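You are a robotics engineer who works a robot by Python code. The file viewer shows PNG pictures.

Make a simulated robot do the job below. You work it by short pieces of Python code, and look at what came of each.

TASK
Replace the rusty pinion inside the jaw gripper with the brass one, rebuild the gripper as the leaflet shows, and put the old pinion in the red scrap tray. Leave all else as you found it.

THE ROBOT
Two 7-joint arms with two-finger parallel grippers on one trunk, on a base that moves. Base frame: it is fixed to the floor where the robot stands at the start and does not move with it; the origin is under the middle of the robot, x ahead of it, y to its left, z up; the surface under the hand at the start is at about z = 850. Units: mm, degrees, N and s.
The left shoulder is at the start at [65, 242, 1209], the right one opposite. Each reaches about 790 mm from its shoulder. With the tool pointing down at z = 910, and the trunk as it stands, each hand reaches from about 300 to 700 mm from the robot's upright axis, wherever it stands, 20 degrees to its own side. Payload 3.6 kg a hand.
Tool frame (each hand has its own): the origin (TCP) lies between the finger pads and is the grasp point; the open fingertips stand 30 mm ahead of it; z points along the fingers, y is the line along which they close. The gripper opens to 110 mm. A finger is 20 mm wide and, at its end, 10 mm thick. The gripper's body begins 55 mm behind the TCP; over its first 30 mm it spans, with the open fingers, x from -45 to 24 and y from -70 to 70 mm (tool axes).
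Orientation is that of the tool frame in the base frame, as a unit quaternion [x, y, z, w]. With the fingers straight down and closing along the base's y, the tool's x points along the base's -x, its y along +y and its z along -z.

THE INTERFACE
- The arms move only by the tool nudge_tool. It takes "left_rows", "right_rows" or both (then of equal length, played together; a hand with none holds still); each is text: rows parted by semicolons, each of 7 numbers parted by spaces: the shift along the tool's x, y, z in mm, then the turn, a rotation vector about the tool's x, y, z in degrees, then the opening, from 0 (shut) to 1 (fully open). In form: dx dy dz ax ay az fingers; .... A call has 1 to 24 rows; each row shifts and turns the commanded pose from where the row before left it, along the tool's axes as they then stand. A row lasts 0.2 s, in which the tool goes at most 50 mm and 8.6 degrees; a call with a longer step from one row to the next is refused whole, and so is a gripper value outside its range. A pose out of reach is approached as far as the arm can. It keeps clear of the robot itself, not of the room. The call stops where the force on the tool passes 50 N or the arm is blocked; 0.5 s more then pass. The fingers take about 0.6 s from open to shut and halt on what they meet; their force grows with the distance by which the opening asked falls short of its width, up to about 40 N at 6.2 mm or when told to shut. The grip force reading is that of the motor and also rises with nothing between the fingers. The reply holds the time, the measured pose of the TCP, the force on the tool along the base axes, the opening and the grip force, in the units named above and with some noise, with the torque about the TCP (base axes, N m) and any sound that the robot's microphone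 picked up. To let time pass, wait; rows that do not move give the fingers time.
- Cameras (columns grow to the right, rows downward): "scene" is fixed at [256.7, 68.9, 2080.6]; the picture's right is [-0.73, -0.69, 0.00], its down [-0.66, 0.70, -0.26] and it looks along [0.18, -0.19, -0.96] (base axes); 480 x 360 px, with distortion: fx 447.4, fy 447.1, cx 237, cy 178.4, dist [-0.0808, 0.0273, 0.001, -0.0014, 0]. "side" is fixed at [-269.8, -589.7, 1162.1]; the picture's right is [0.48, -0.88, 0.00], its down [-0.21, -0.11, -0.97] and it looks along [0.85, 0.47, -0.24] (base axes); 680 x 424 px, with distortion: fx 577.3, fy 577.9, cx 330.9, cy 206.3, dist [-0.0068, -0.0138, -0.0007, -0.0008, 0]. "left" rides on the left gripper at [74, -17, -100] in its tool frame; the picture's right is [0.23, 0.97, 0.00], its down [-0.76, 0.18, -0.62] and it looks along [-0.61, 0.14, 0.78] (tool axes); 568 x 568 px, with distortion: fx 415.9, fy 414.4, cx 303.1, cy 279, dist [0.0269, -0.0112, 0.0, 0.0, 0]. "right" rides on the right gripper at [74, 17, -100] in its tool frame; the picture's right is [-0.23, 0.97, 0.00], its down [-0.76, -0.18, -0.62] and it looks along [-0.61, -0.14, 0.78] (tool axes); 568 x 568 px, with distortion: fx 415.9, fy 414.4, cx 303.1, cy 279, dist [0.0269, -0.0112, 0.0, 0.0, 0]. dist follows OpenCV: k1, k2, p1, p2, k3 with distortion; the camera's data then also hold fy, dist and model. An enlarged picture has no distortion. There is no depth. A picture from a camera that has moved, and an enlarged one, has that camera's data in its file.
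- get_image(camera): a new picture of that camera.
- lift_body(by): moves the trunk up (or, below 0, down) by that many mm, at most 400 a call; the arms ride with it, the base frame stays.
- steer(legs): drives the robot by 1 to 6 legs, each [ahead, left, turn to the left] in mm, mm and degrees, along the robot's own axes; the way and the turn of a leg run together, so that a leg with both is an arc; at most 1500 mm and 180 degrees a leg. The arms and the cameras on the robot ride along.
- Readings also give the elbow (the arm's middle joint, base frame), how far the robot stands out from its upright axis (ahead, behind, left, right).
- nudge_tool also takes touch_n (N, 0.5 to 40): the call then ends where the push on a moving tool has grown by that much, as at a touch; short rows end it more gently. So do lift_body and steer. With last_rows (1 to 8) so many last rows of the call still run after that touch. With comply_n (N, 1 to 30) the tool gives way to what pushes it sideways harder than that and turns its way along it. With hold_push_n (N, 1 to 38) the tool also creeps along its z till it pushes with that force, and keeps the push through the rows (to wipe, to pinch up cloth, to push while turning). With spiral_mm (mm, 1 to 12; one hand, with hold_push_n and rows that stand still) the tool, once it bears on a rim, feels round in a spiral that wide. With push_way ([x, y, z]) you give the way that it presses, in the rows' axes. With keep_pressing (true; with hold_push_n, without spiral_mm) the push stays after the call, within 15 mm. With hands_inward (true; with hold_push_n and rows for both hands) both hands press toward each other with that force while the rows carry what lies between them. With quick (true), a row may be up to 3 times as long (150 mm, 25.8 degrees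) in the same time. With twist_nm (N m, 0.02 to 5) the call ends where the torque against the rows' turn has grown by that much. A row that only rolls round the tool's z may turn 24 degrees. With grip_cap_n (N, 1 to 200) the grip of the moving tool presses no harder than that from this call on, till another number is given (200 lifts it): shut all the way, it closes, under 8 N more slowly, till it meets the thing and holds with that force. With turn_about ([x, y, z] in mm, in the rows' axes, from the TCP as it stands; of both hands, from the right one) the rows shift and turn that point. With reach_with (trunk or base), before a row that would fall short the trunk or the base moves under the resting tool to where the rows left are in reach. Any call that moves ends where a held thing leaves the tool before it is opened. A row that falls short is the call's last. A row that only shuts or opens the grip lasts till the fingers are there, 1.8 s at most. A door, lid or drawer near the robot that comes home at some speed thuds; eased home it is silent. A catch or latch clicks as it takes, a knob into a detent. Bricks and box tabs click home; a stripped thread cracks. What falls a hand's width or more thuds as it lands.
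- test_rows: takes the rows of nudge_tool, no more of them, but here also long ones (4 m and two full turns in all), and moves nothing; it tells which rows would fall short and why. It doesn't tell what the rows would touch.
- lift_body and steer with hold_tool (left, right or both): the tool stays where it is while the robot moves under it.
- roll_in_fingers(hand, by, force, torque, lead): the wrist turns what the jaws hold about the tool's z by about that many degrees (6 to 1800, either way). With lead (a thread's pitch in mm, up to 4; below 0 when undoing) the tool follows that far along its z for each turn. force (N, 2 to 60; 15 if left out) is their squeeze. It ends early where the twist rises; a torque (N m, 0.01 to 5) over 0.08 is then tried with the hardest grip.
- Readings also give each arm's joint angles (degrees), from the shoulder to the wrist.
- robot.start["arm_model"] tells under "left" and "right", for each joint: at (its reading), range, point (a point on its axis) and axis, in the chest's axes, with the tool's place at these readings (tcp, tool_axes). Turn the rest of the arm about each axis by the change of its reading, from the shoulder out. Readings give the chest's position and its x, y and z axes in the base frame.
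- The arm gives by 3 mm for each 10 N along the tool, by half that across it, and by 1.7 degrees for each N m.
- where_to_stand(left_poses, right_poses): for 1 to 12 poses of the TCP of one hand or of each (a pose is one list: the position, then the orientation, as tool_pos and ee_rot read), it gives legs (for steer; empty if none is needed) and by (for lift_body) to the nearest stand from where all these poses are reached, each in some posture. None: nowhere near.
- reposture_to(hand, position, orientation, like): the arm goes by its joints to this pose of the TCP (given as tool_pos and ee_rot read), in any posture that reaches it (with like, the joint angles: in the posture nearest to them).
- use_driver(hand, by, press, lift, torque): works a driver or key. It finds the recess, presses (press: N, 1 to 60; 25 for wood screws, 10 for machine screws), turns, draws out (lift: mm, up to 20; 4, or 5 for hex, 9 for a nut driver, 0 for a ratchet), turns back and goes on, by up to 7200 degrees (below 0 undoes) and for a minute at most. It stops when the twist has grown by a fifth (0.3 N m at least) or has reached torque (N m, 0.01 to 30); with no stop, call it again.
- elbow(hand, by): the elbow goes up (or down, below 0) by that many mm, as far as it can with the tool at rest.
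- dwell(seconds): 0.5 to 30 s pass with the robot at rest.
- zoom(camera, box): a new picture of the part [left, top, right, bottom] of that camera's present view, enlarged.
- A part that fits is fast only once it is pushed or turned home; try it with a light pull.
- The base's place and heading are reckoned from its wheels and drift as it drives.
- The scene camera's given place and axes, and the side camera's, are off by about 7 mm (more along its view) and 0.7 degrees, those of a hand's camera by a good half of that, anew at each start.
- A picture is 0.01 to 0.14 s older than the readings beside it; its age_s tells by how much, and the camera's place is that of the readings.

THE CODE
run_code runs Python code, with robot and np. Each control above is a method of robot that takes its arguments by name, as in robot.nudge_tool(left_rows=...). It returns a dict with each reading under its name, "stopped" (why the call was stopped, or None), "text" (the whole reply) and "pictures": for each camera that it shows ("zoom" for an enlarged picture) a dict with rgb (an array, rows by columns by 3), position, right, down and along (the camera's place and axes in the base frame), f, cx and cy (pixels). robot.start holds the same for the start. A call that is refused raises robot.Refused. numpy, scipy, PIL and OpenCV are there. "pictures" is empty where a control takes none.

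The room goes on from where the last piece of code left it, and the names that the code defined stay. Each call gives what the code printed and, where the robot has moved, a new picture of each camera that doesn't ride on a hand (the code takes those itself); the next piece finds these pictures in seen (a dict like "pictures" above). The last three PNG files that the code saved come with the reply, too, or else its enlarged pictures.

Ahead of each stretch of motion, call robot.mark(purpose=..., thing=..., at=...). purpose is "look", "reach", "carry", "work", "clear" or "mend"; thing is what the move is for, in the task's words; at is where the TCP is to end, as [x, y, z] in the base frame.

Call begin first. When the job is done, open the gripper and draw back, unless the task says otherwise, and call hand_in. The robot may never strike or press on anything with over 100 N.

Request:
begin()

```text
The code runs in /workdir/runs/start0.
time: 0.0
left_tool_pos: [348.8, -8.2, 1069.4]
left_ee_rot: [0.0, 1.0, 0.0, 0.0]
left_wrist_force: [0.2, -0.8, 0.0]
left_moment: [0.01, -0.01, -0.01]
left_gripper_width: 109.9
left_grasp_force: 0.0
left_joint angles: [108.8, 12.4, -91.4, 112.9, 133.8, -104.8, 133.1]
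left_elbow: [371.7, 277.8, 1270.0]
right_tool_pos: [396.3, -409.9, 1101.3]
right_ee_rot: [0.0, 1.0, 0.0, 0.001]
right_wrist_force: [0.8, -0.1, 0.0]
right_moment: [-0.01, 0.02, -0.03]
right_gripper_width: 109.8
right_grasp_force: 0.0
right_joint angles: [88.7, -22.6, 64.9, 113.3, 27.8, 149.0, 29.9]
right_elbow: [362.0, -147.4, 1175.7]
trunk travel left (down, up): [-325.0, 438.0]
robot x, y, heading: [-0.1, -3.6, -0.1]
stands out: [452.0, 276.0, 336.0, 480.0]
chest position: [45.8, -0.2, 1211.1]
chest axes: [[0.992, 0.0, -0.1265], [0.0, 1.0, 0.0001], [0.1265, -0.0001, 0.992]]
at 0 s; pictures: scene, side
```

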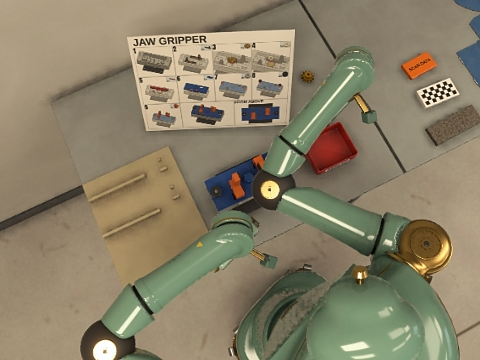

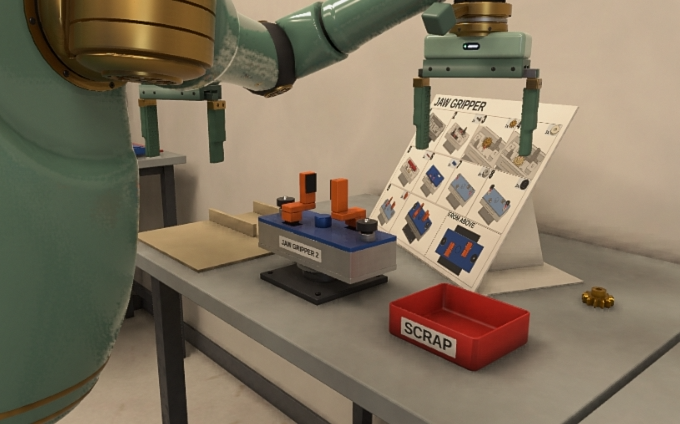

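```python
from PIL import Image
import cv2
print(robot.start.keys())
print(robot.start['arm_model'])
def save(p,name):
    Image.fromarray(p['rgb']).save(name)
r=robot.zoom(camera='scene',box=[120,20,305,140]); z=r['pictures']['zoom']; print(z['rgb'].shape, {k:v for k,v in z.items() if k!='rgb'}); save(z,'a.png')
r=robot.zoom(camera='side',box=[370,85,590,300]); z=r['pictures']['zoom']; save(z,'b.png')
r=robot.zoom(camera='side',box=[240,160,410,310]); z=r['pictures']['zoom']; save(z,'c.png')
```

```text
dict_keys(['stopped', 'text', 'time', 'left_tool_pos', 'left_ee_rot', 'left_wrist_force', 'left_moment', 'left_gripper_width', 'left_grasp_force', 'left_joint angles', 'left_elbow', 'right_tool_pos', 'right_ee_rot', 'right_wrist_force', 'right_moment', 'right_gripper_width', 'right_grasp_force', 'right_joint angles', 'right_elbow', 'trunk travel left (down, up)', 'robot x, y, heading', 'stands out', 'chest position', 'chest axes', 'pictures', 'arm_model'])
{'left': {'at': [108.82, 12.45, -91.42, 112.92, 133.83, -104.81, 133.07], 'range': [[-66.0, 170.0], [-23.0, 147.0], [-147.0, 147.0], [2.0, 144.0], [-164.0, 164.0], [-164.0, 164.0], [-172.0, 172.0]], 'point': [[19.3, 173.8, 0.2], [19.3, 241.8, 0.2], [105.8, 262.0, 29.7], [313.8, 280.6, 100.0], [325.9, 184.7, 101.6], [293.6, -7.8, 85.8], [300.6, -7.8, 31.3]], 'axis': [[0.0, -1.0, 0.0001], [-0.3231, 0.0001, 0.9464], [-0.9241, -0.2156, -0.3155], [0.3179, 0.0241, -0.9478], [0.1648, 0.9831, 0.0802], [-0.6915, 0.5908, 0.4157], [-0.1271, -0.0001, 0.9919]], 'slides': [False, False, False, False, False, False, False], 'tcp': [317.7, -7.8, -102.6], 'tool_axes': [[-0.9919, -0.0007, -0.1271], [-0.0007, 1.0, 0.0], [0.1271, 0.0001, -0.9919]]}, 'right': {'at': [88.71, -22.64, 64.87, 113.28, 27.79, 149.01, 29.86], 'range': [[-66.0, 170.0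], [-23.0, 147.0], [-147.0, 147.0], [2.0, 144.0], [-164.0, 164.0], [-164.0, 164.0], [-172.0, 172.0]], 'point': [[19.3, -173.6, 0.2], [19.3, -241.6, 0.2], [105.7, -205.6, -1.7], [317.6, -145.9, 6.1], [343.2, -230.0, 46.4], [336.1, -410.1, 123.0], [343.1, -410.1, 68.4]], 'axis': [[0.0, -1.0, 0.0001], [-0.0219, -0.0001, -0.9998], [0.9227, 0.3849, -0.0203], [0.1436, -0.3921, -0.9087], [-0.036, -0.9196, 0.3911], [0.4913, -0.7509, -0.4414], [0.127, 0.0001, -0.9919]], 'slides': [False, False, False, False, False, False, False], 'tcp': [360.2, -410.1, -65.5], 'tool_axes': [[-0.9919, -0.0001, -0.127], [-0.0002, 1.0, 0.0001], [0.127, 0.0001, -0.9919]]}}
(358, 480, 3) {'position': array([ 256.7,   68.9, 2080.6]), 'right': array([-0.7264, -0.6873,  0.    ]), 'down': array([-0.6628,  0.7006, -0.2644]), 'along': array([ 0.1817, -0.1921, -0.9644]), 'f': 1144.6, 'cx': 303.4, 'cy': 434.2, 'age_s': 0.053}
at 0 s; pictures: a.png, b.png, c.png
```

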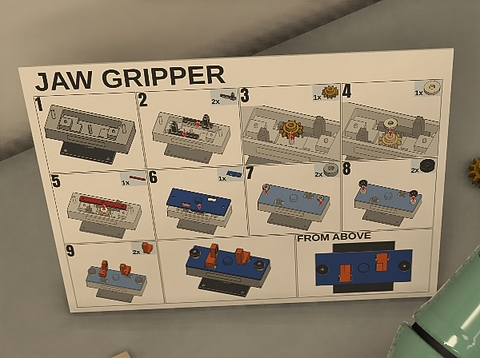

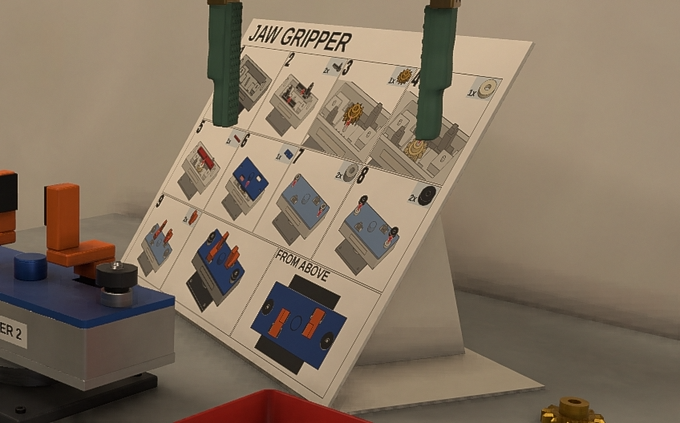

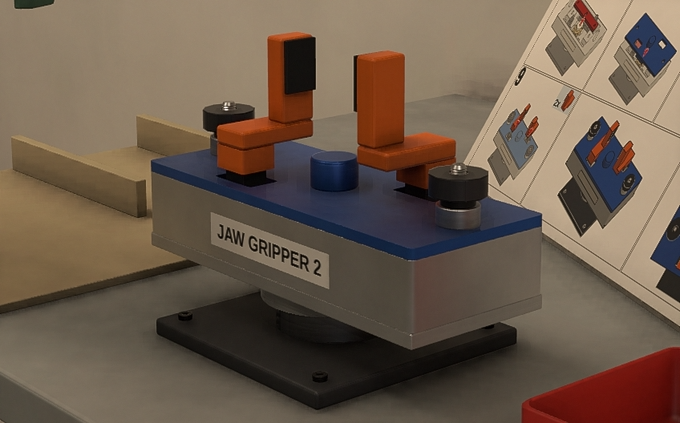

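```python
def Z(cam,box,name=None,scale=1):
    r=robot.zoom(camera=cam,box=box); z=r['pictures']['zoom']
    if name:
        im=Image.fromarray(z['rgb'])
        if scale!=1: im=im.resize((int(im.width*scale),int(im.height*scale)),Image.LANCZOS)
        im.save(name)
    return z
a=Z('scene',[130,42,214,105],'a.png',2)
b=Z('scene',[208,38,292,101],'b.png',2)
c=Z('scene',[135,85,295,135],'c.png',2)
```

```text
at 0 s; pictures: a.png, b.png, c.png
```

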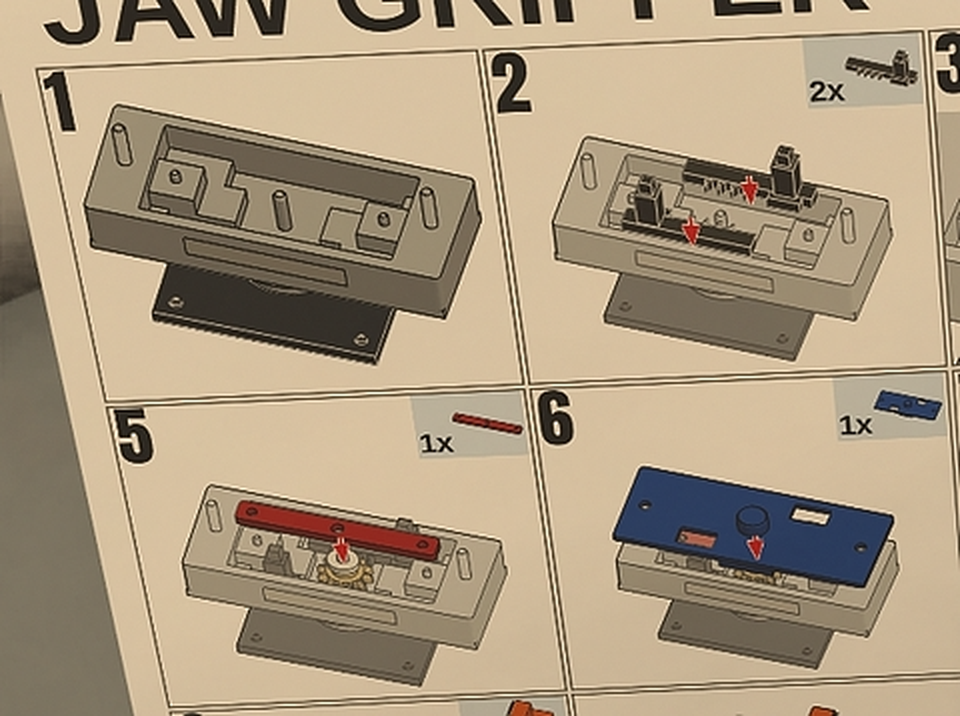

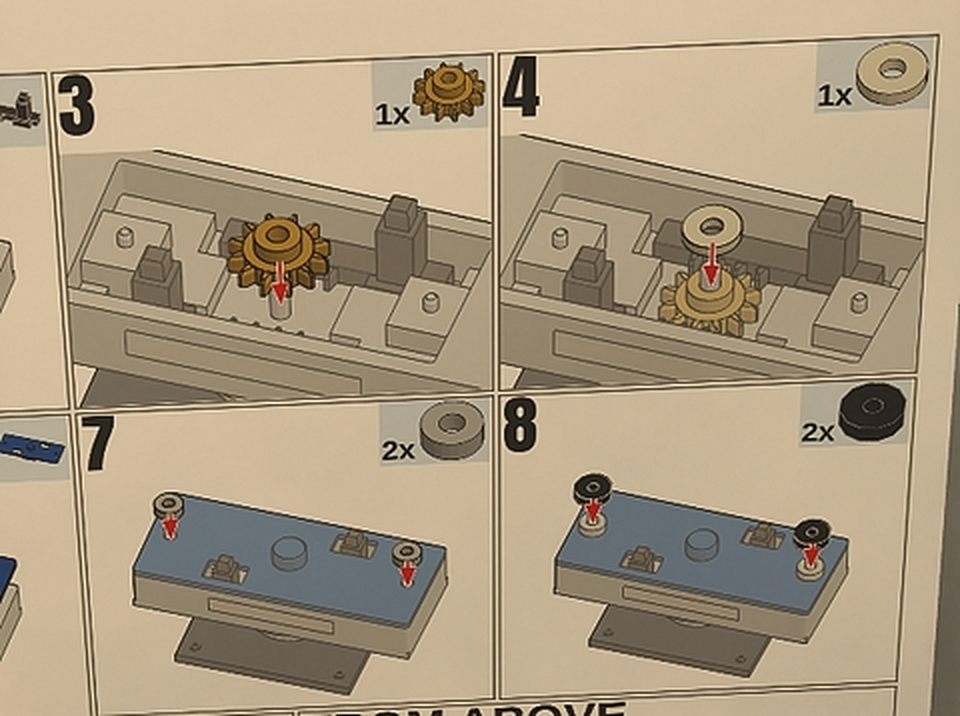

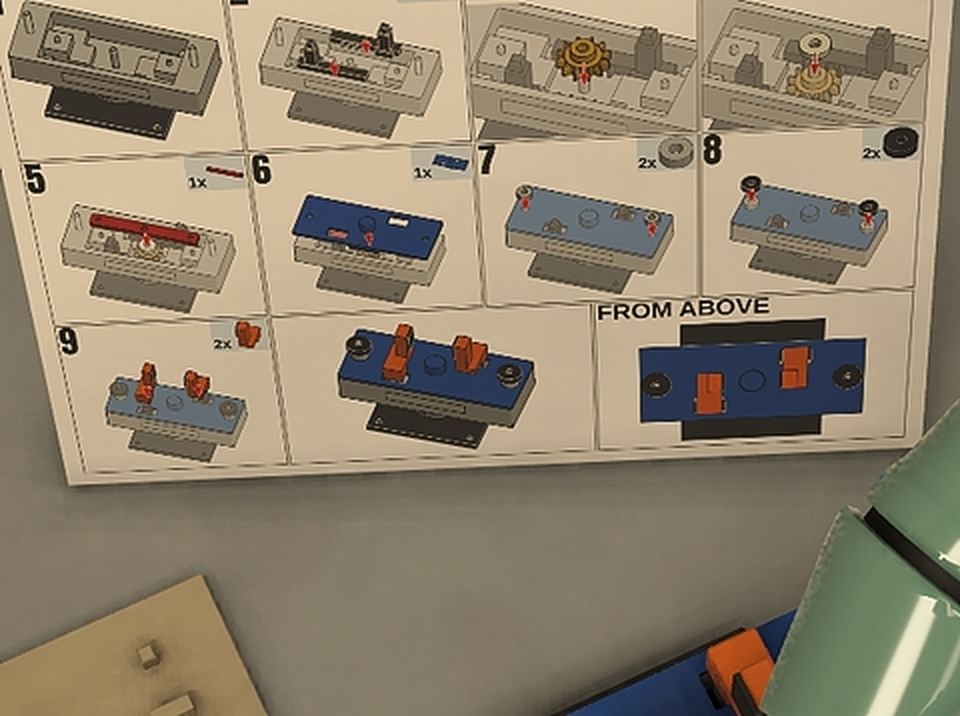

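```python
def G(cam,name=None,scale=1):
    r=robot.get_image(camera=cam); z=r['pictures'][cam]
    if name:
        im=Image.fromarray(z['rgb'])
        if scale!=1: im=im.resize((int(im.width*scale),int(im.height*scale)),Image.LANCZOS)
        im.save(name)
    return z
L0=G('left','a.png',1.5); R0=G('right','b.png',1.5)
print({k:v for k,v in L0.items() if k!='rgb'});print({k:v for k,v in R0.items() if k!='rgb'})
```

```text
{'position': array([ 274.4,  -25.7, 1170.5]), 'right': array([-2.281e-01,  9.737e-01, -1.000e-04]), 'down': array([0.7617, 0.1785, 0.6228]), 'along': array([ 0.6064,  0.142 , -0.7824]), 'f': 415.9, 'cx': 303.1, 'cy': 279.0, 'fy': 414.4, 'dist': array([ 0.0269, -0.0112,  0.    ,  0.    ,  0.    ]), 'model': 'radial', 'age_s': 0.048}
{'position': array([ 320.3, -392.4, 1199.5]), 'right': array([0.2262, 0.9741, 0.0012]), 'down': array([ 0.7617, -0.1776,  0.6231]), 'along': array([ 0.6072, -0.1399, -0.7821]), 'f': 415.9, 'cx': 303.1, 'cy': 279.0, 'fy': 414.4, 'dist': array([ 0.0269, -0.0112,  0.    ,  0.    ,  0.    ]), 'model': 'radial', 'age_s': 0.047}
at 0 s; pictures: a.png, b.png
```

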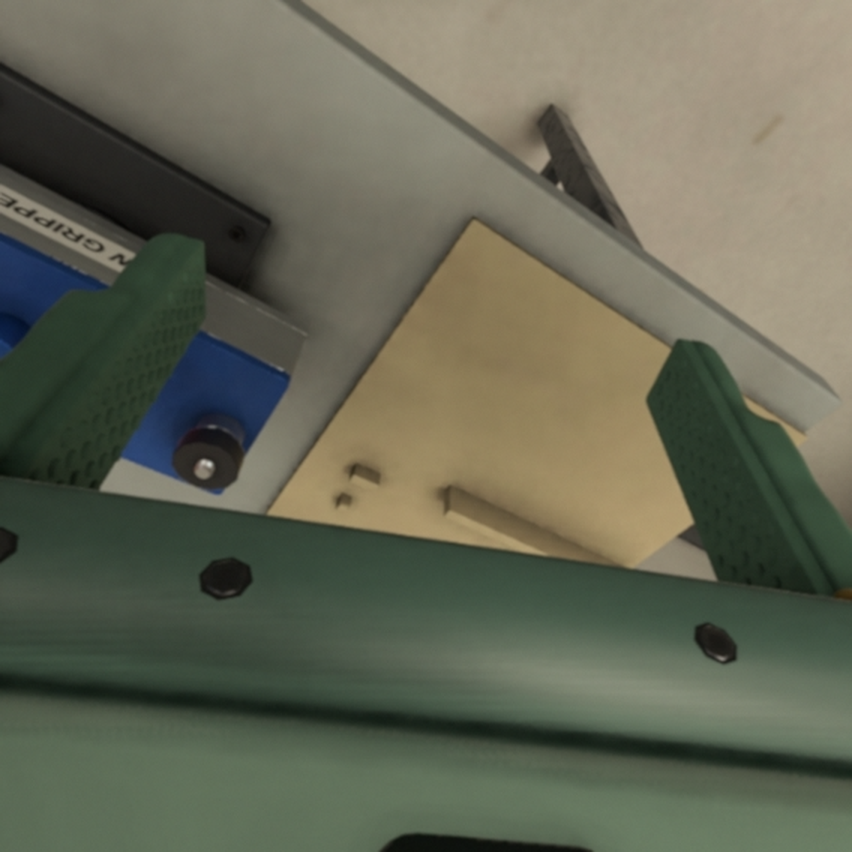

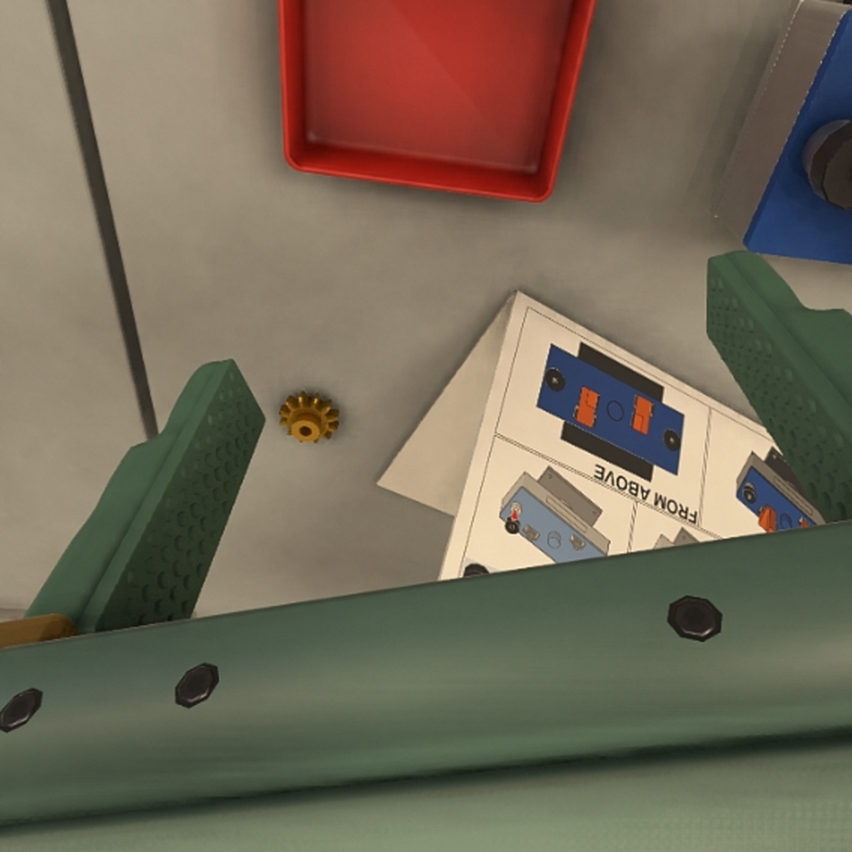

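```python
a=Z('scene',[138,98,198,135],'a.png',2)
b=Z('scene',[182,95,242,135],'b.png',2)
c=Z('right',[330,200,470,340],'c.png',1.5)
```

```text
at 0 s; pictures: a.png, b.png, c.png
```

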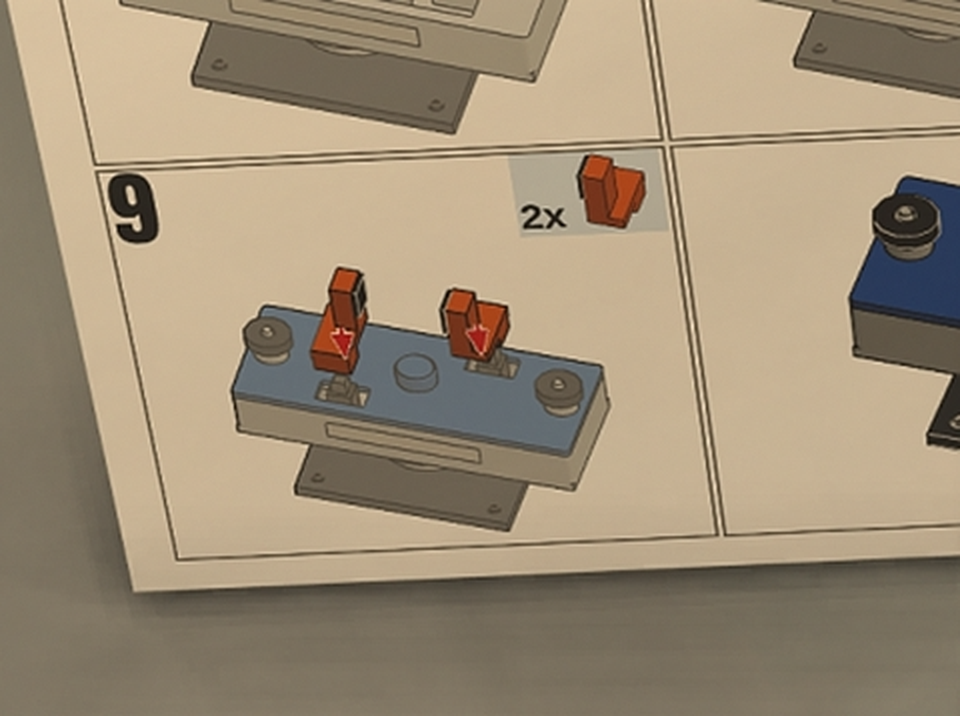

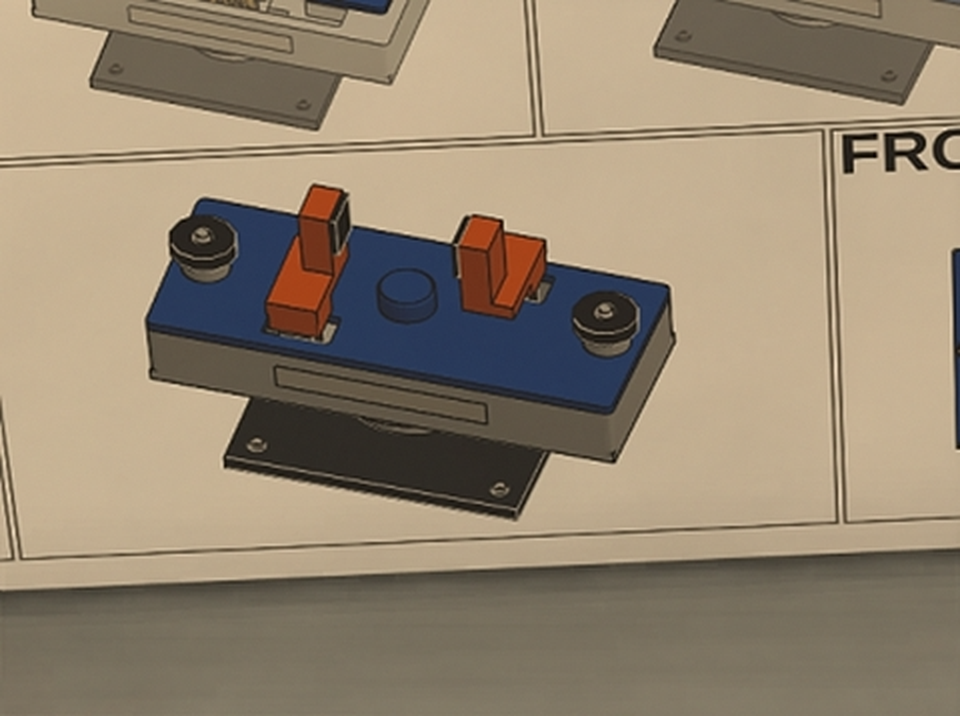

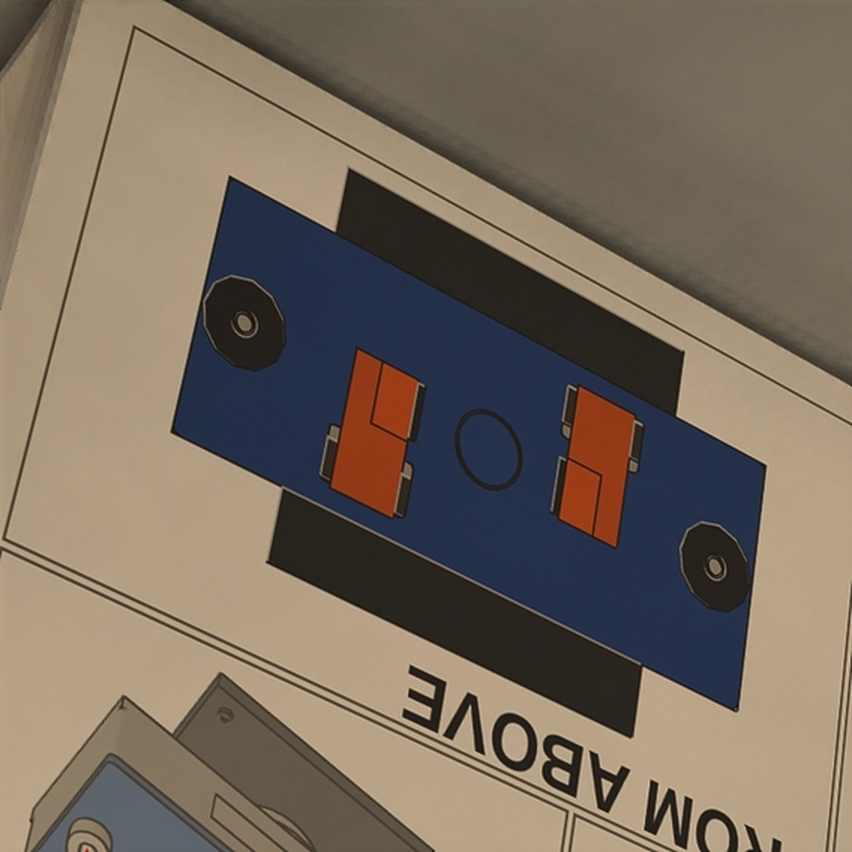

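```python
a=Z('scene',[195,145,285,215],'a.png',2)
b=Z('scene',[75,140,225,290],'b.png',2.5)
c=Z('side',[125,180,305,290],'c.png',1.5)
```

```text
at 0 s; pictures: a.png, b.png, c.png
```

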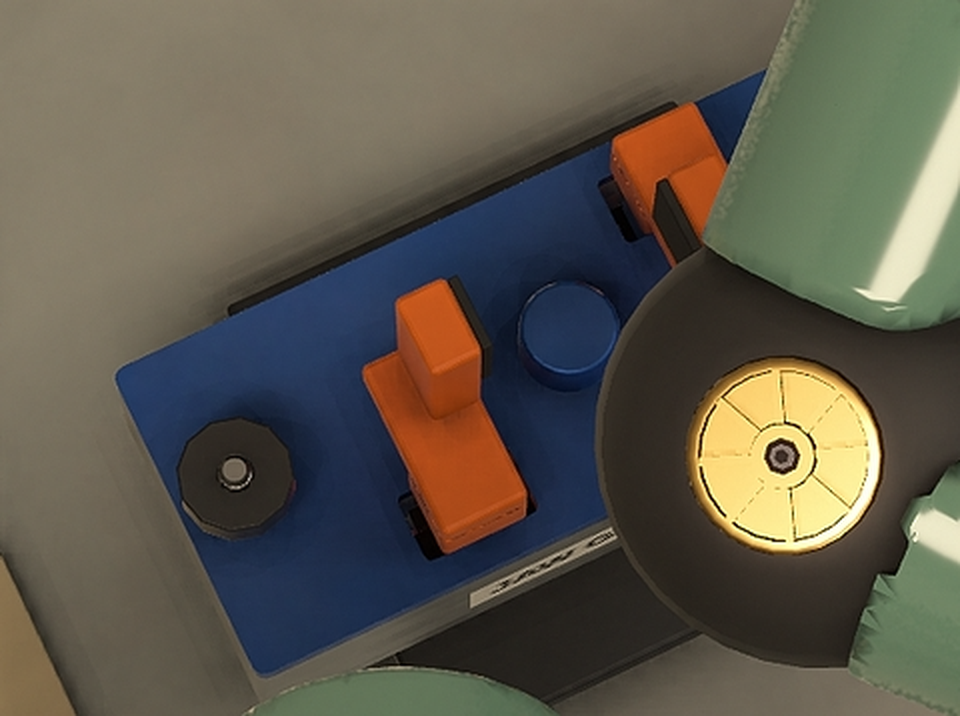

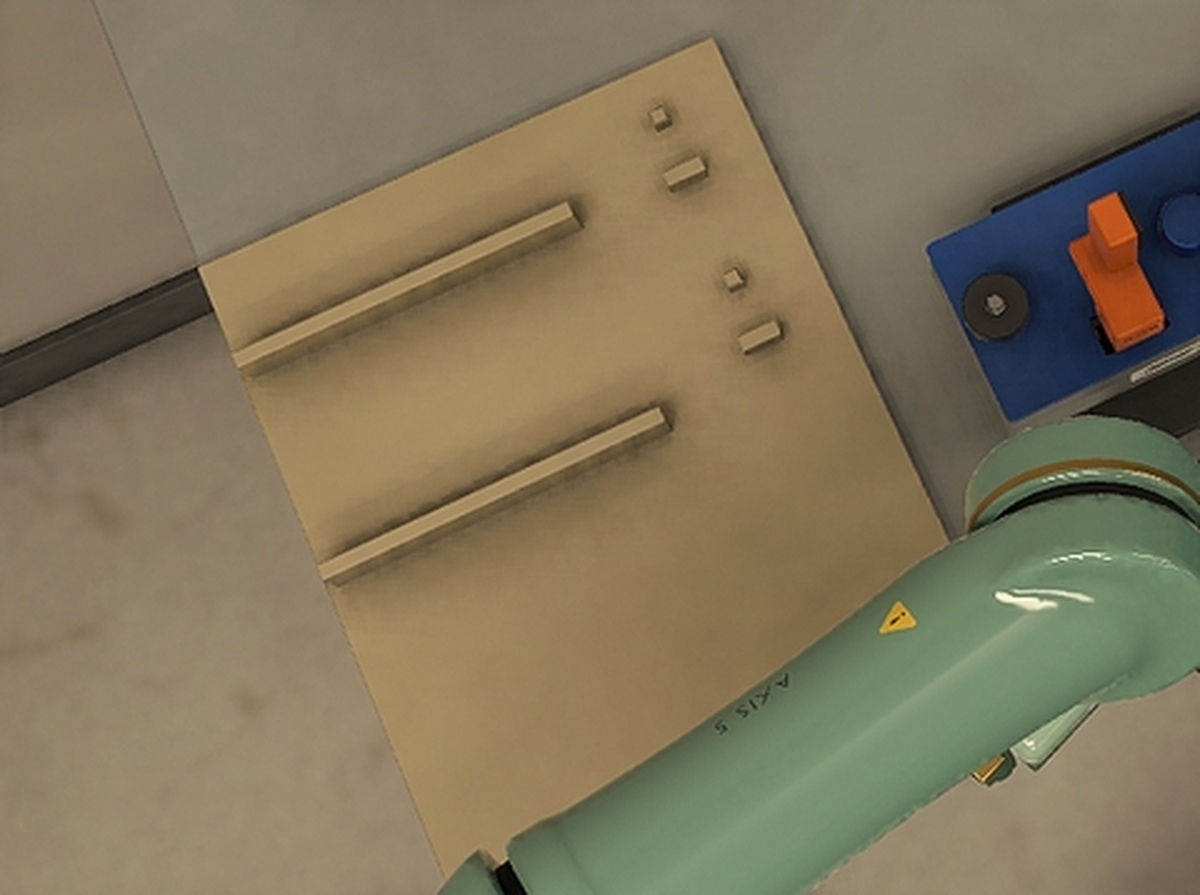

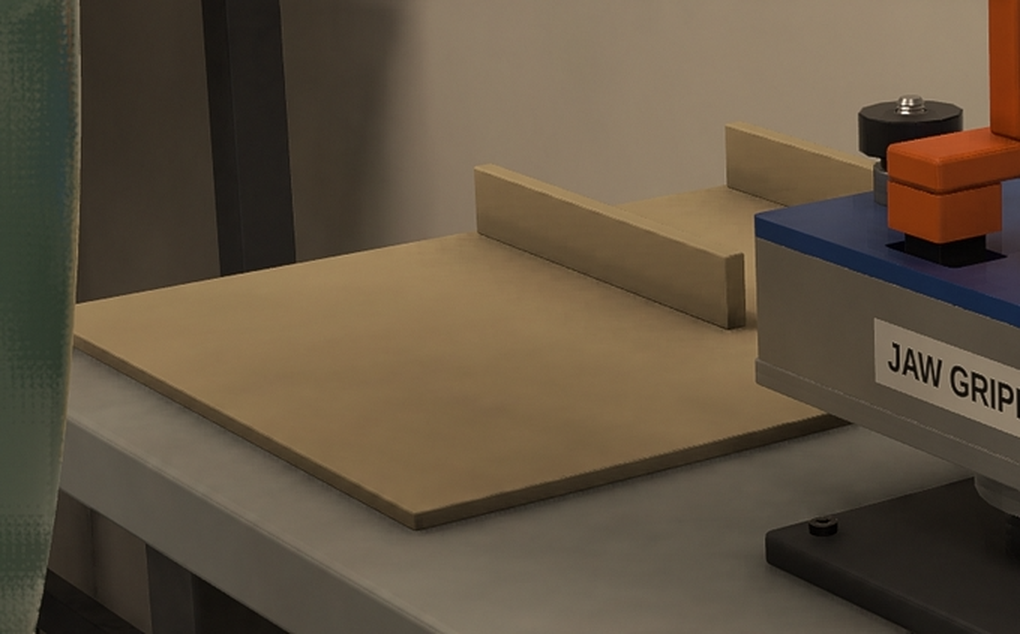

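```python
from scipy.spatial.transform import Rotation as Rot
from scipy.optimize import least_squares
np.set_printoptions(precision=2,suppress=True,linewidth=160)
def cam_axes(p):
    M=np.array([p['right'],p['down'],p['along']],float).T
    U,S,Vt=np.linalg.svd(M); return U@Vt
def ray(p,u,v,s=1):
    u=(u+0.5)/s-0.5; v=(v+0.5)/s-0.5
    fx=p['f']; fy=p.get('fy',fx)
    if 'dist' in p and p['dist'] is not None:
        K=np.array([[fx,0,p['cx']],[0,fy,p['cy']],[0,0,1.]])
        x,y=cv2.undistortPoints(np.array([[[u,v]]],float),K,np.array(p['dist'],float))[0,0]
    else: x=(u-p['cx'])/fx; y=(v-p['cy'])/fy
    d=cam_axes(p)@np.array([x,y,1.]); return np.array(p['position'],float),d/np.linalg.norm(d)
def onz(p,u,v,z,s=1):
    o,d=ray(p,u,v,s); return o+d*(z-o[2])/d[2]
def tri(*rays):
    A=np.zeros((3,3));b=np.zeros(3)
    for o,d in rays:
        M=np.eye(3)-np.outer(d,d);A+=M;b+=M@o
    X=np.linalg.solve(A,b)
    return X,[round(float(np.linalg.norm(np.cross(X-o,d))),2) for o,d in rays]
def proj(p,X,s=1):
    X=np.atleast_2d(np.array(X,float)); c=(X-np.array(p['position']))@cam_axes(p)
    x=c[:,0]/c[:,2];y=c[:,1]/c[:,2]
    if 'dist' in p and p['dist'] is not None:
        k1,k2,p1,p2,k3=p['dist'];r2=x*x+y*y;f=1+k1*r2+k2*r2**2+k3*r2**3
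        x,y=x*f+2*p1*x*y+p2*(r2+2*x*x),y*f+p1*(r2+2*y*y)+2*p2*x*y
    uv=np.c_[x*p['f']+p['cx'],y*p.get('fy',p['f'])+p['cy']]
    return (uv+0.5)*s-0.5
scG=a; scB=b; sdB=c
sdG=Z('side',[250,165,405,305],'a.png',2)
lG=Z('left',[60,200,220,360],'b.png',1.5)
lB=Z('left',[170,250,330,410],'c.png',1.5)
```

```text
at 0 s; pictures: a.png, b.png, c.png
```

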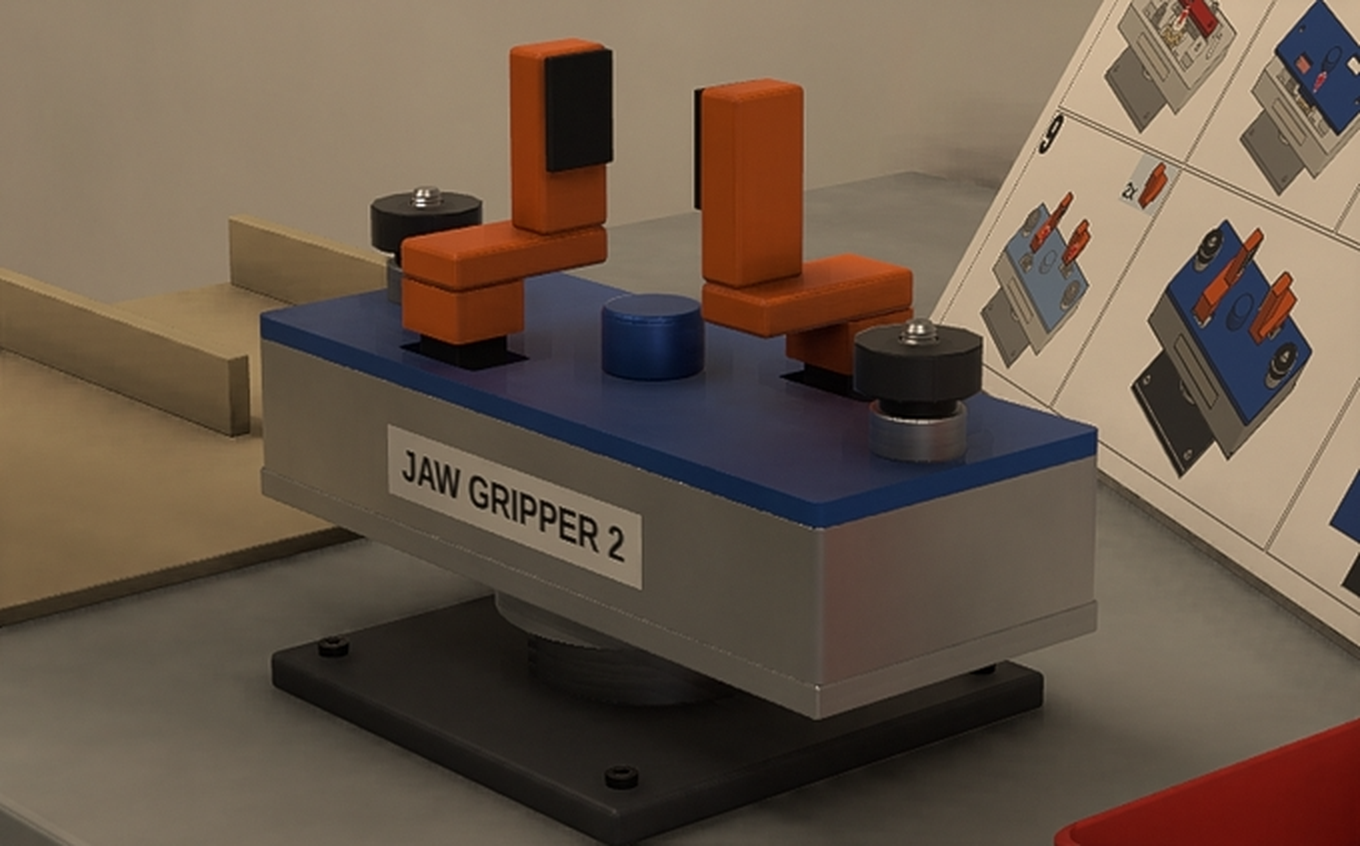

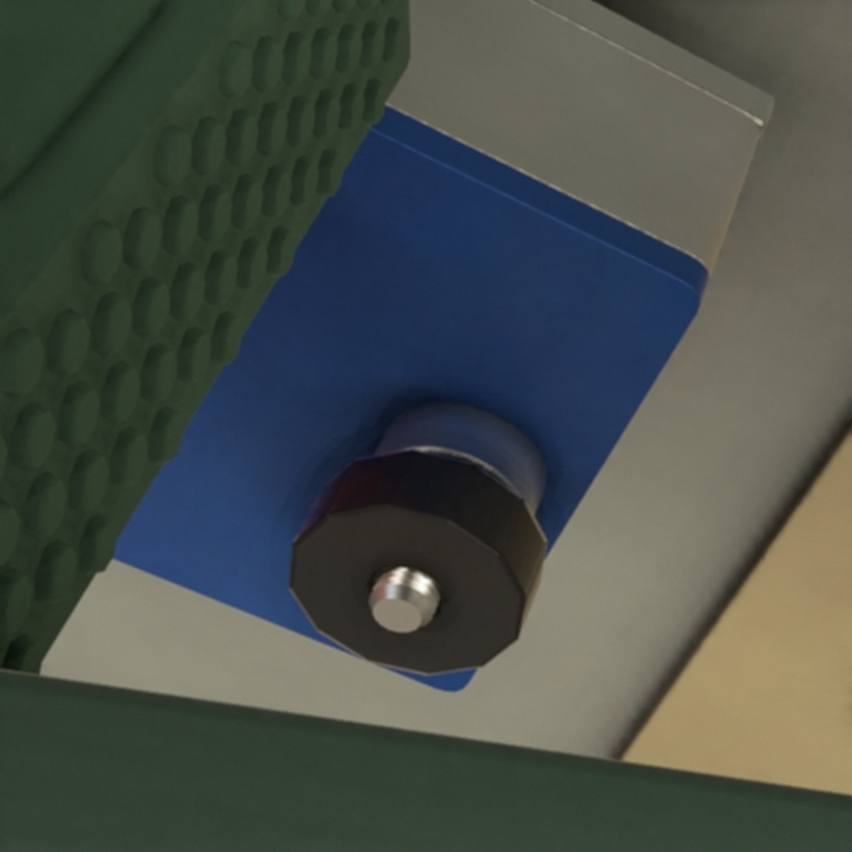

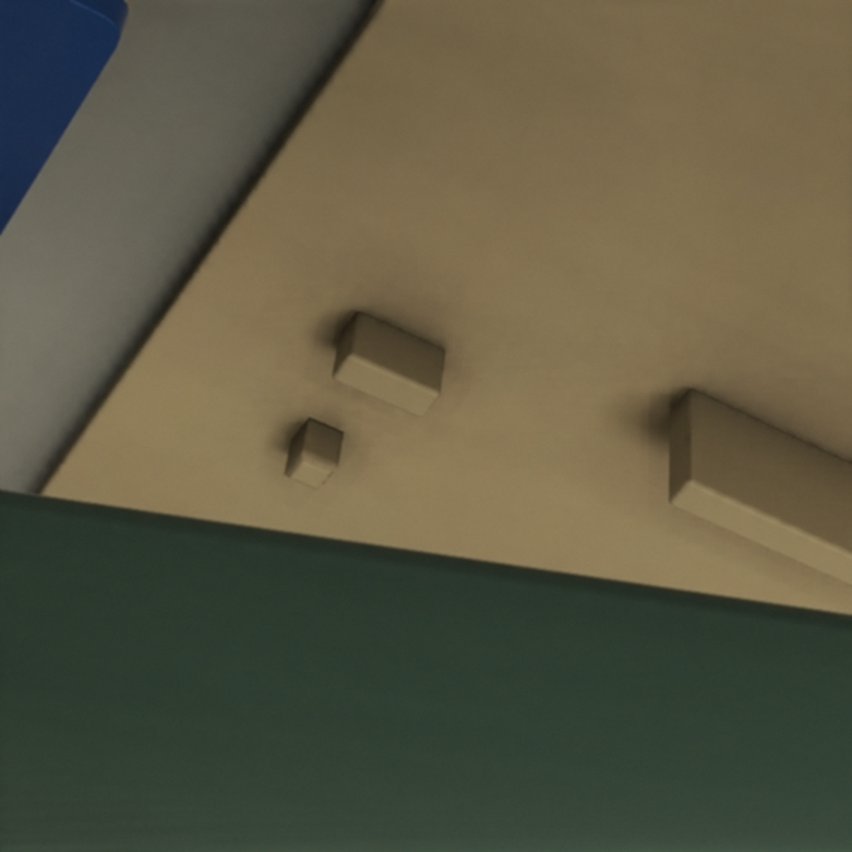

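```python
print('studL',tri(ray(scG,234,468,2),ray(sdG,426,189,2),ray(lG,398,612,1.5)))
print('studL sc/sd',tri(ray(scG,234,468,2),ray(sdG,426,189,2)))
print('studL sd/l',tri(ray(sdG,426,189,2),ray(lG,398,612,1.5)))
print('cover corner near-left',tri(ray(scG,256,676,2),ray(sdG,260,314,2),ray(lG,702,294,1.5)))
print('cover corner far-left',tri(ray(scG,114,371,2),ray(lG,459,696,1.5)))
print('knob top',tri(ray(scG,570,328,2),ray(sdG,653,308,2)))
print('jawL top',tri(ray(scG,438,326,2),ray(sdG,557,45,2)))
print('cover near-right corner', tri(ray(sdG,820,502,2),ray(R0,850,12,1.5)))
print('cover far-right', tri(ray(sdG,1097,427,2),ray(R0,746,246,1.5)))
print('rest',tri(ray(scB,759,333,2.5),ray(lB,386,386,1.5)))
print('peg',tri(ray(scB,733,277,2.5),ray(lB,311,470,1.5)))
print('rib end',tri(ray(scB,661,413,2.5),ray(lB,681,491,1.5),ray(sdB,735,256,1.5)))
print('board corner',tri(ray(L0,476,217,1.5),ray(sdB,416,516,1.5)))
S0=robot.start['pictures']['scene'];D0=robot.start['pictures']['side']
print('pinion',tri(ray(S0,307,75),ray(D0,598,289),ray(R0,306,430,1.5)))
for nm,(u,v) in dict(a=(712,39),b=(199,268),peg2=(658,115),rest2=(685,170),peg1=(733,277),rest1=(759,333),r2a=(570,209),r2b=(237,360),r1a=(661,413),r1b=(324,573)).items():
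    print(nm,onz(scB,u,v,855,2.5),onz(scB,u,v,865,2.5),onz(scB,u,v,880,2.5))
```

```text
studL (array([486.57, -92.13, 962.26]), [2.29, 2.88, 4.34])
studL sc/sd (array([484.65, -92.88, 959.92]), [0.28, 0.28])
studL sd/l (array([490.75, -91.04, 960.69]), [2.99, 2.99])
cover corner near-left (array([451.21, -62.08, 931.65]), [2.78, 2.07, 4.09])
cover corner far-left (array([528.92, -91.75, 942.46]), [1.1, 1.1])
knob top (array([ 450.46, -181.03,  946.29]), [0.19, 0.19])
jawL top (array([ 463.96, -146.07, 1006.44]), [0.12, 0.12])
cover near-right corner (array([ 379.33, -261.17,  929.51]), [1.65, 1.65])
cover far-right (array([ 463.11, -291.54,  928.73]), [1.5, 1.5])
rest (array([572.52, -18.23, 873.3 ]), [0.46, 0.46])
peg (array([601.7 , -29.15, 870.23]), [0.38, 0.38])
rib end (array([579.87,  40.31, 875.37]), [2.04, 3.98, 2.56])
board corner (array([390.08,  13.02, 846.64]), [0.29, 0.29])
pinion (array([ 558.47, -554.12,  866.79]), [3.81, 2.35, 5.36])
a [ 699.95 -108.15  855.  ] [ 696.34 -106.71  865.  ] [ 690.91 -104.54  880.  ]
b [795.44 142.24 855.  ] [791.04 141.64 865.  ] [784.45 140.74 880.  ]
peg2 [690.97 -62.68 855.  ] [687.43 -61.6  865.  ] [682.11 -59.99 880.  ]
rest2 [661.29 -52.24 855.  ] [657.99 -51.25 865.  ] [653.04 -49.76 880.  ]
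peg1 [606.09 -30.77 855.  ] [603.24 -29.96 865.  ] [598.96 -28.74 880.  ]
rest1 [577.38 -20.01 855.  ] [574.76 -19.29 865.  ] [570.84 -18.2  880.  ]
r2a [687.5   -0.39 855.  ] [683.99   0.18 865.  ] [678.72   1.03 880.  ]
r2b [748.25 159.77 855.  ] [744.24 159.03 865.  ] [738.22 157.92 880.  ]
r1a [583.35  39.06 855.  ] [580.69  39.3  865.  ] [576.69  39.67 880.  ]
r1b [642.66 199.43 855.  ] [639.51 198.37 865.  ] [634.78 196.77 880.  ]
at 0 s; pictures: none, as the robot has not moved
```

```python
for i in range(4):
    r=robot.get_image(camera='left'); p=r['pictures']['left']
    print(p['position'],np.array(p['right'])*100,np.array(p['along'])*100,r.get('left_tool_pos'),r.get('left_ee_rot'))
print(r.keys()); print(r['text'])
sdN=Z('side',[345,208,390,248],'a.png',1.5)
rP=Z('right',[166,238,246,318],'b.png',1.5)
sdP=Z('side',[570,277,626,317],'c.png',1.5)
```

```text
[ 274.4  -25.7 1170.5] [-22.81  97.37  -0.01] [ 60.64  14.2  -78.24] None None
[ 274.4  -25.7 1170.5] [-22.81  97.37  -0.01] [ 60.64  14.2  -78.24] None None
[ 274.4  -25.7 1170.5] [-22.81  97.37  -0.01] [ 60.64  14.2  -78.24] None None
[ 274.4  -25.7 1170.5] [-22.81  97.37  -0.01] [ 60.64  14.2  -78.24] None None
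dict_keys(['stopped', 'text', 'taken', 'pictures'])
taken
at 0 s; pictures: a.png, b.png, c.png
```

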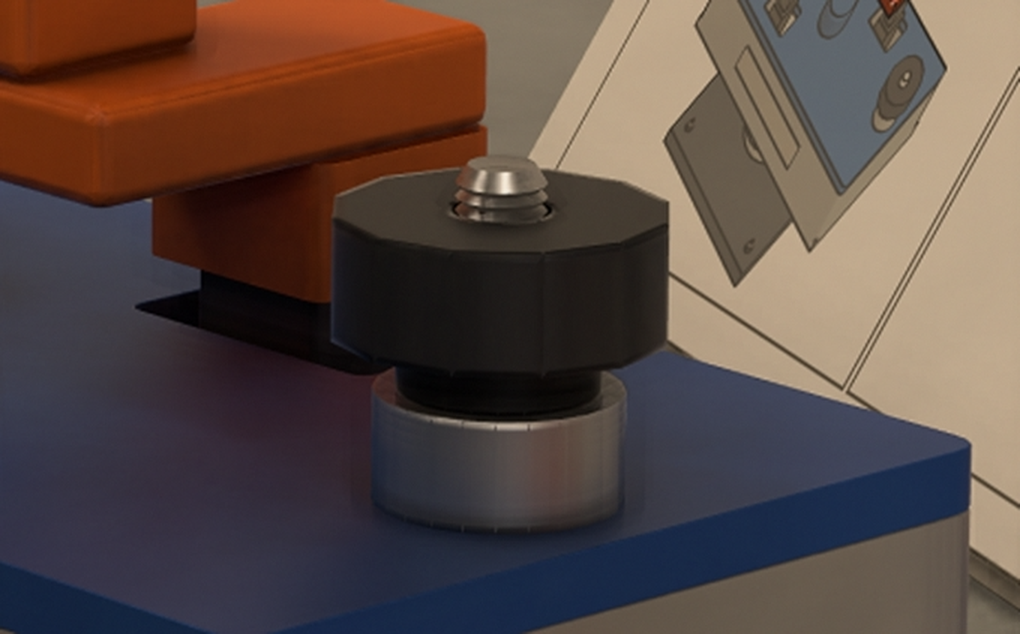

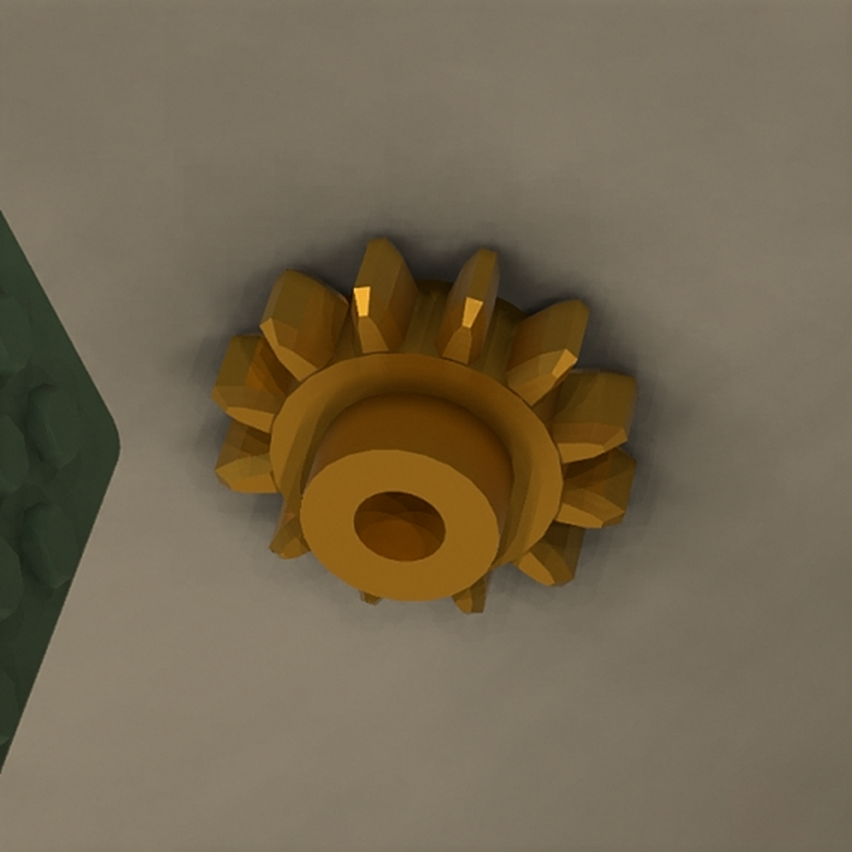

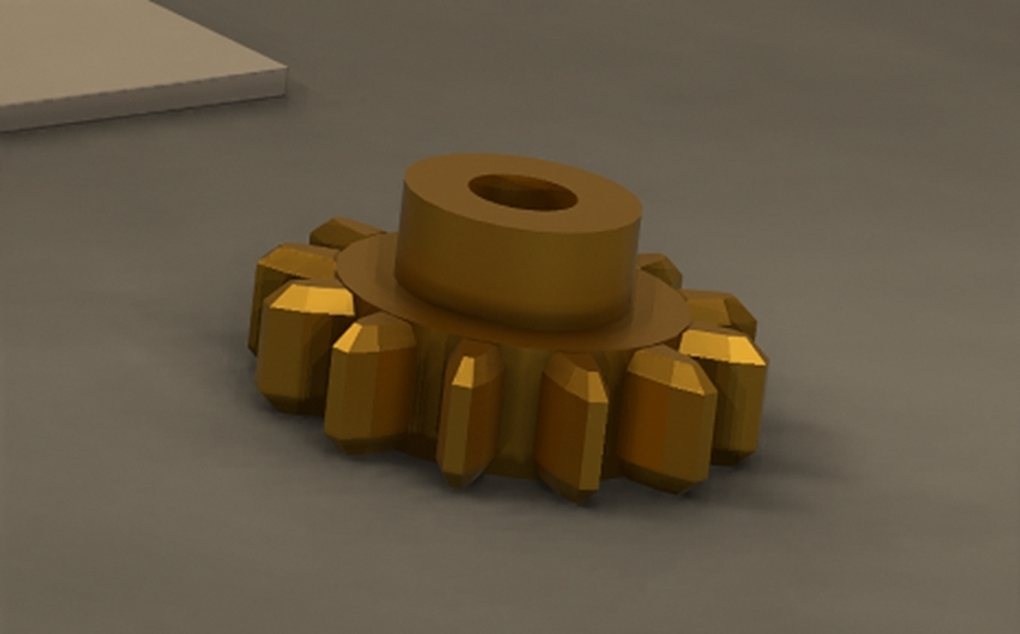

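```python
TH=-20.2
def Rz(a): return Rot.from_euler('z',a,degrees=True).as_matrix()
def Rdown(psi): return Rz(psi)@np.diag([-1.,1,-1])
U=Rz(TH)[:,0];V=Rz(TH)[:,1];Zv=np.array([0,0,1.])
cmd={h:dict(p=np.array(robot.start[h+'_tool_pos'],float),R=Rot.from_quat(robot.start[h+'_ee_rot']).as_matrix(),g=1.0) for h in('left','right')}
def mkrows(p,R,poses):
    out=[]
    for (q,Q,g) in poses:
        d=R.T@(q-p); a=Rot.from_matrix(R.T@Q).as_rotvec(degrees=True)
        out.append(' '.join('%.3f'%x for x in [*d,*a])+' %.4f'%g); p,R=q,Q
    return '; '.join(out)
def test(h,pts):
    poses=[(np.array(p,float),Rdown(psi),1.0) for p,psi in pts]
    r=robot.test_rows(**{h+'_rows':mkrows(cmd[h]['p'],cmd[h]['R'],poses)}); print(r['text'])
for pts in ([((440,-135,1060),TH),((440,-135,970),TH)],[((690,-62,1000),TH),((690,-62,890),TH)],[((660,100,1000),TH),((660,100,910),TH)],[((420,-268,1050),TH),((420,-268,960),TH)]):
    print(pts); test('left',pts); test('right',pts)
```

```text
[((440, -135, 1060), -20.2), ((440, -135, 970), -20.2)]
left hand would fall short: row 1, 2 (row 1: the arm would meet the other arm; short by 120.0 mm and 15.0 degrees; the last pose is in reach with the trunk moved by 50.0 mm; with reach_with the robot looks for a place from which the rows are in reach)
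right hand would fall short: row 1, 2 (row 1: joint 2, 6 at its end (1 is at the shoulder); short by 264.0 mm and 19.0 degrees; another posture of the arm reaches the last pose; with reach_with the robot looks for a place from which the rows are in reach)
[((690, -62, 1000), -20.2), ((690, -62, 890), -20.2)]
left hand would fall short: row 1, 2 (row 1: joint 2 at its end (1 is at the shoulder); short by 98.0 mm and 6.0 degrees; no clear posture reaches the last pose from here; it does with the base 100.0 mm ahead and 0.0 to the left and the trunk moved by -150.0; with reach_with the robot looks for a place from which the rows are in reach)
right hand would fall short: row 1, 2 (row 1: joint 2, 6 at its end (1 is at the shoulder); short by 439.0 mm and 19.0 degrees; the last pose is in reach with the trunk moved by -150.0 mm; with reach_with the robot looks for a place from which the rows are in reach)
[((660, 100, 1000), -20.2), ((660, 100, 910), -20.2)]
left hand would fall short: row 1, 2 (row 1: the arm is stretched; short by 9.0 mm and 0.0 degrees; the last pose is in reach with the trunk moved by -150.0 mm; with reach_with the robot looks for a place from which the rows are in reach)
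right hand would fall short: row 1, 2 (row 1: joint 2, 6 at its end (1 is at the shoulder); short by 563.0 mm and 20.0 degrees; no clear posture reaches the last pose from here; it does with the base 100.0 mm ahead and 0.0 to the left and the trunk moved by -150.0; with reach_with the robot looks for a place from which the rows are in reach)
[((420, -268, 1050), -20.2), ((420, -268, 960), -20.2)]
left hand would fall short: row 1, 2 (row 1: the arm would meet the other arm; short by 241.0 mm and 18.0 degrees; no clear posture reaches the last pose from here; it does with the base 0.0 mm ahead and -100.0 to the left and the trunk moved by -300.0; with reach_with the robot looks for a place from which the rows are in reach)
right hand would fall short: row 1, 2 (row 1: joint 2, 6 at its end (1 is at the shoulder); short by 134.0 mm and 18.0 degrees; another posture of the arm reaches the last pose; with reach_with the robot looks for a place from which the rows are in reach)
at 0 s; pictures: scene, side
```

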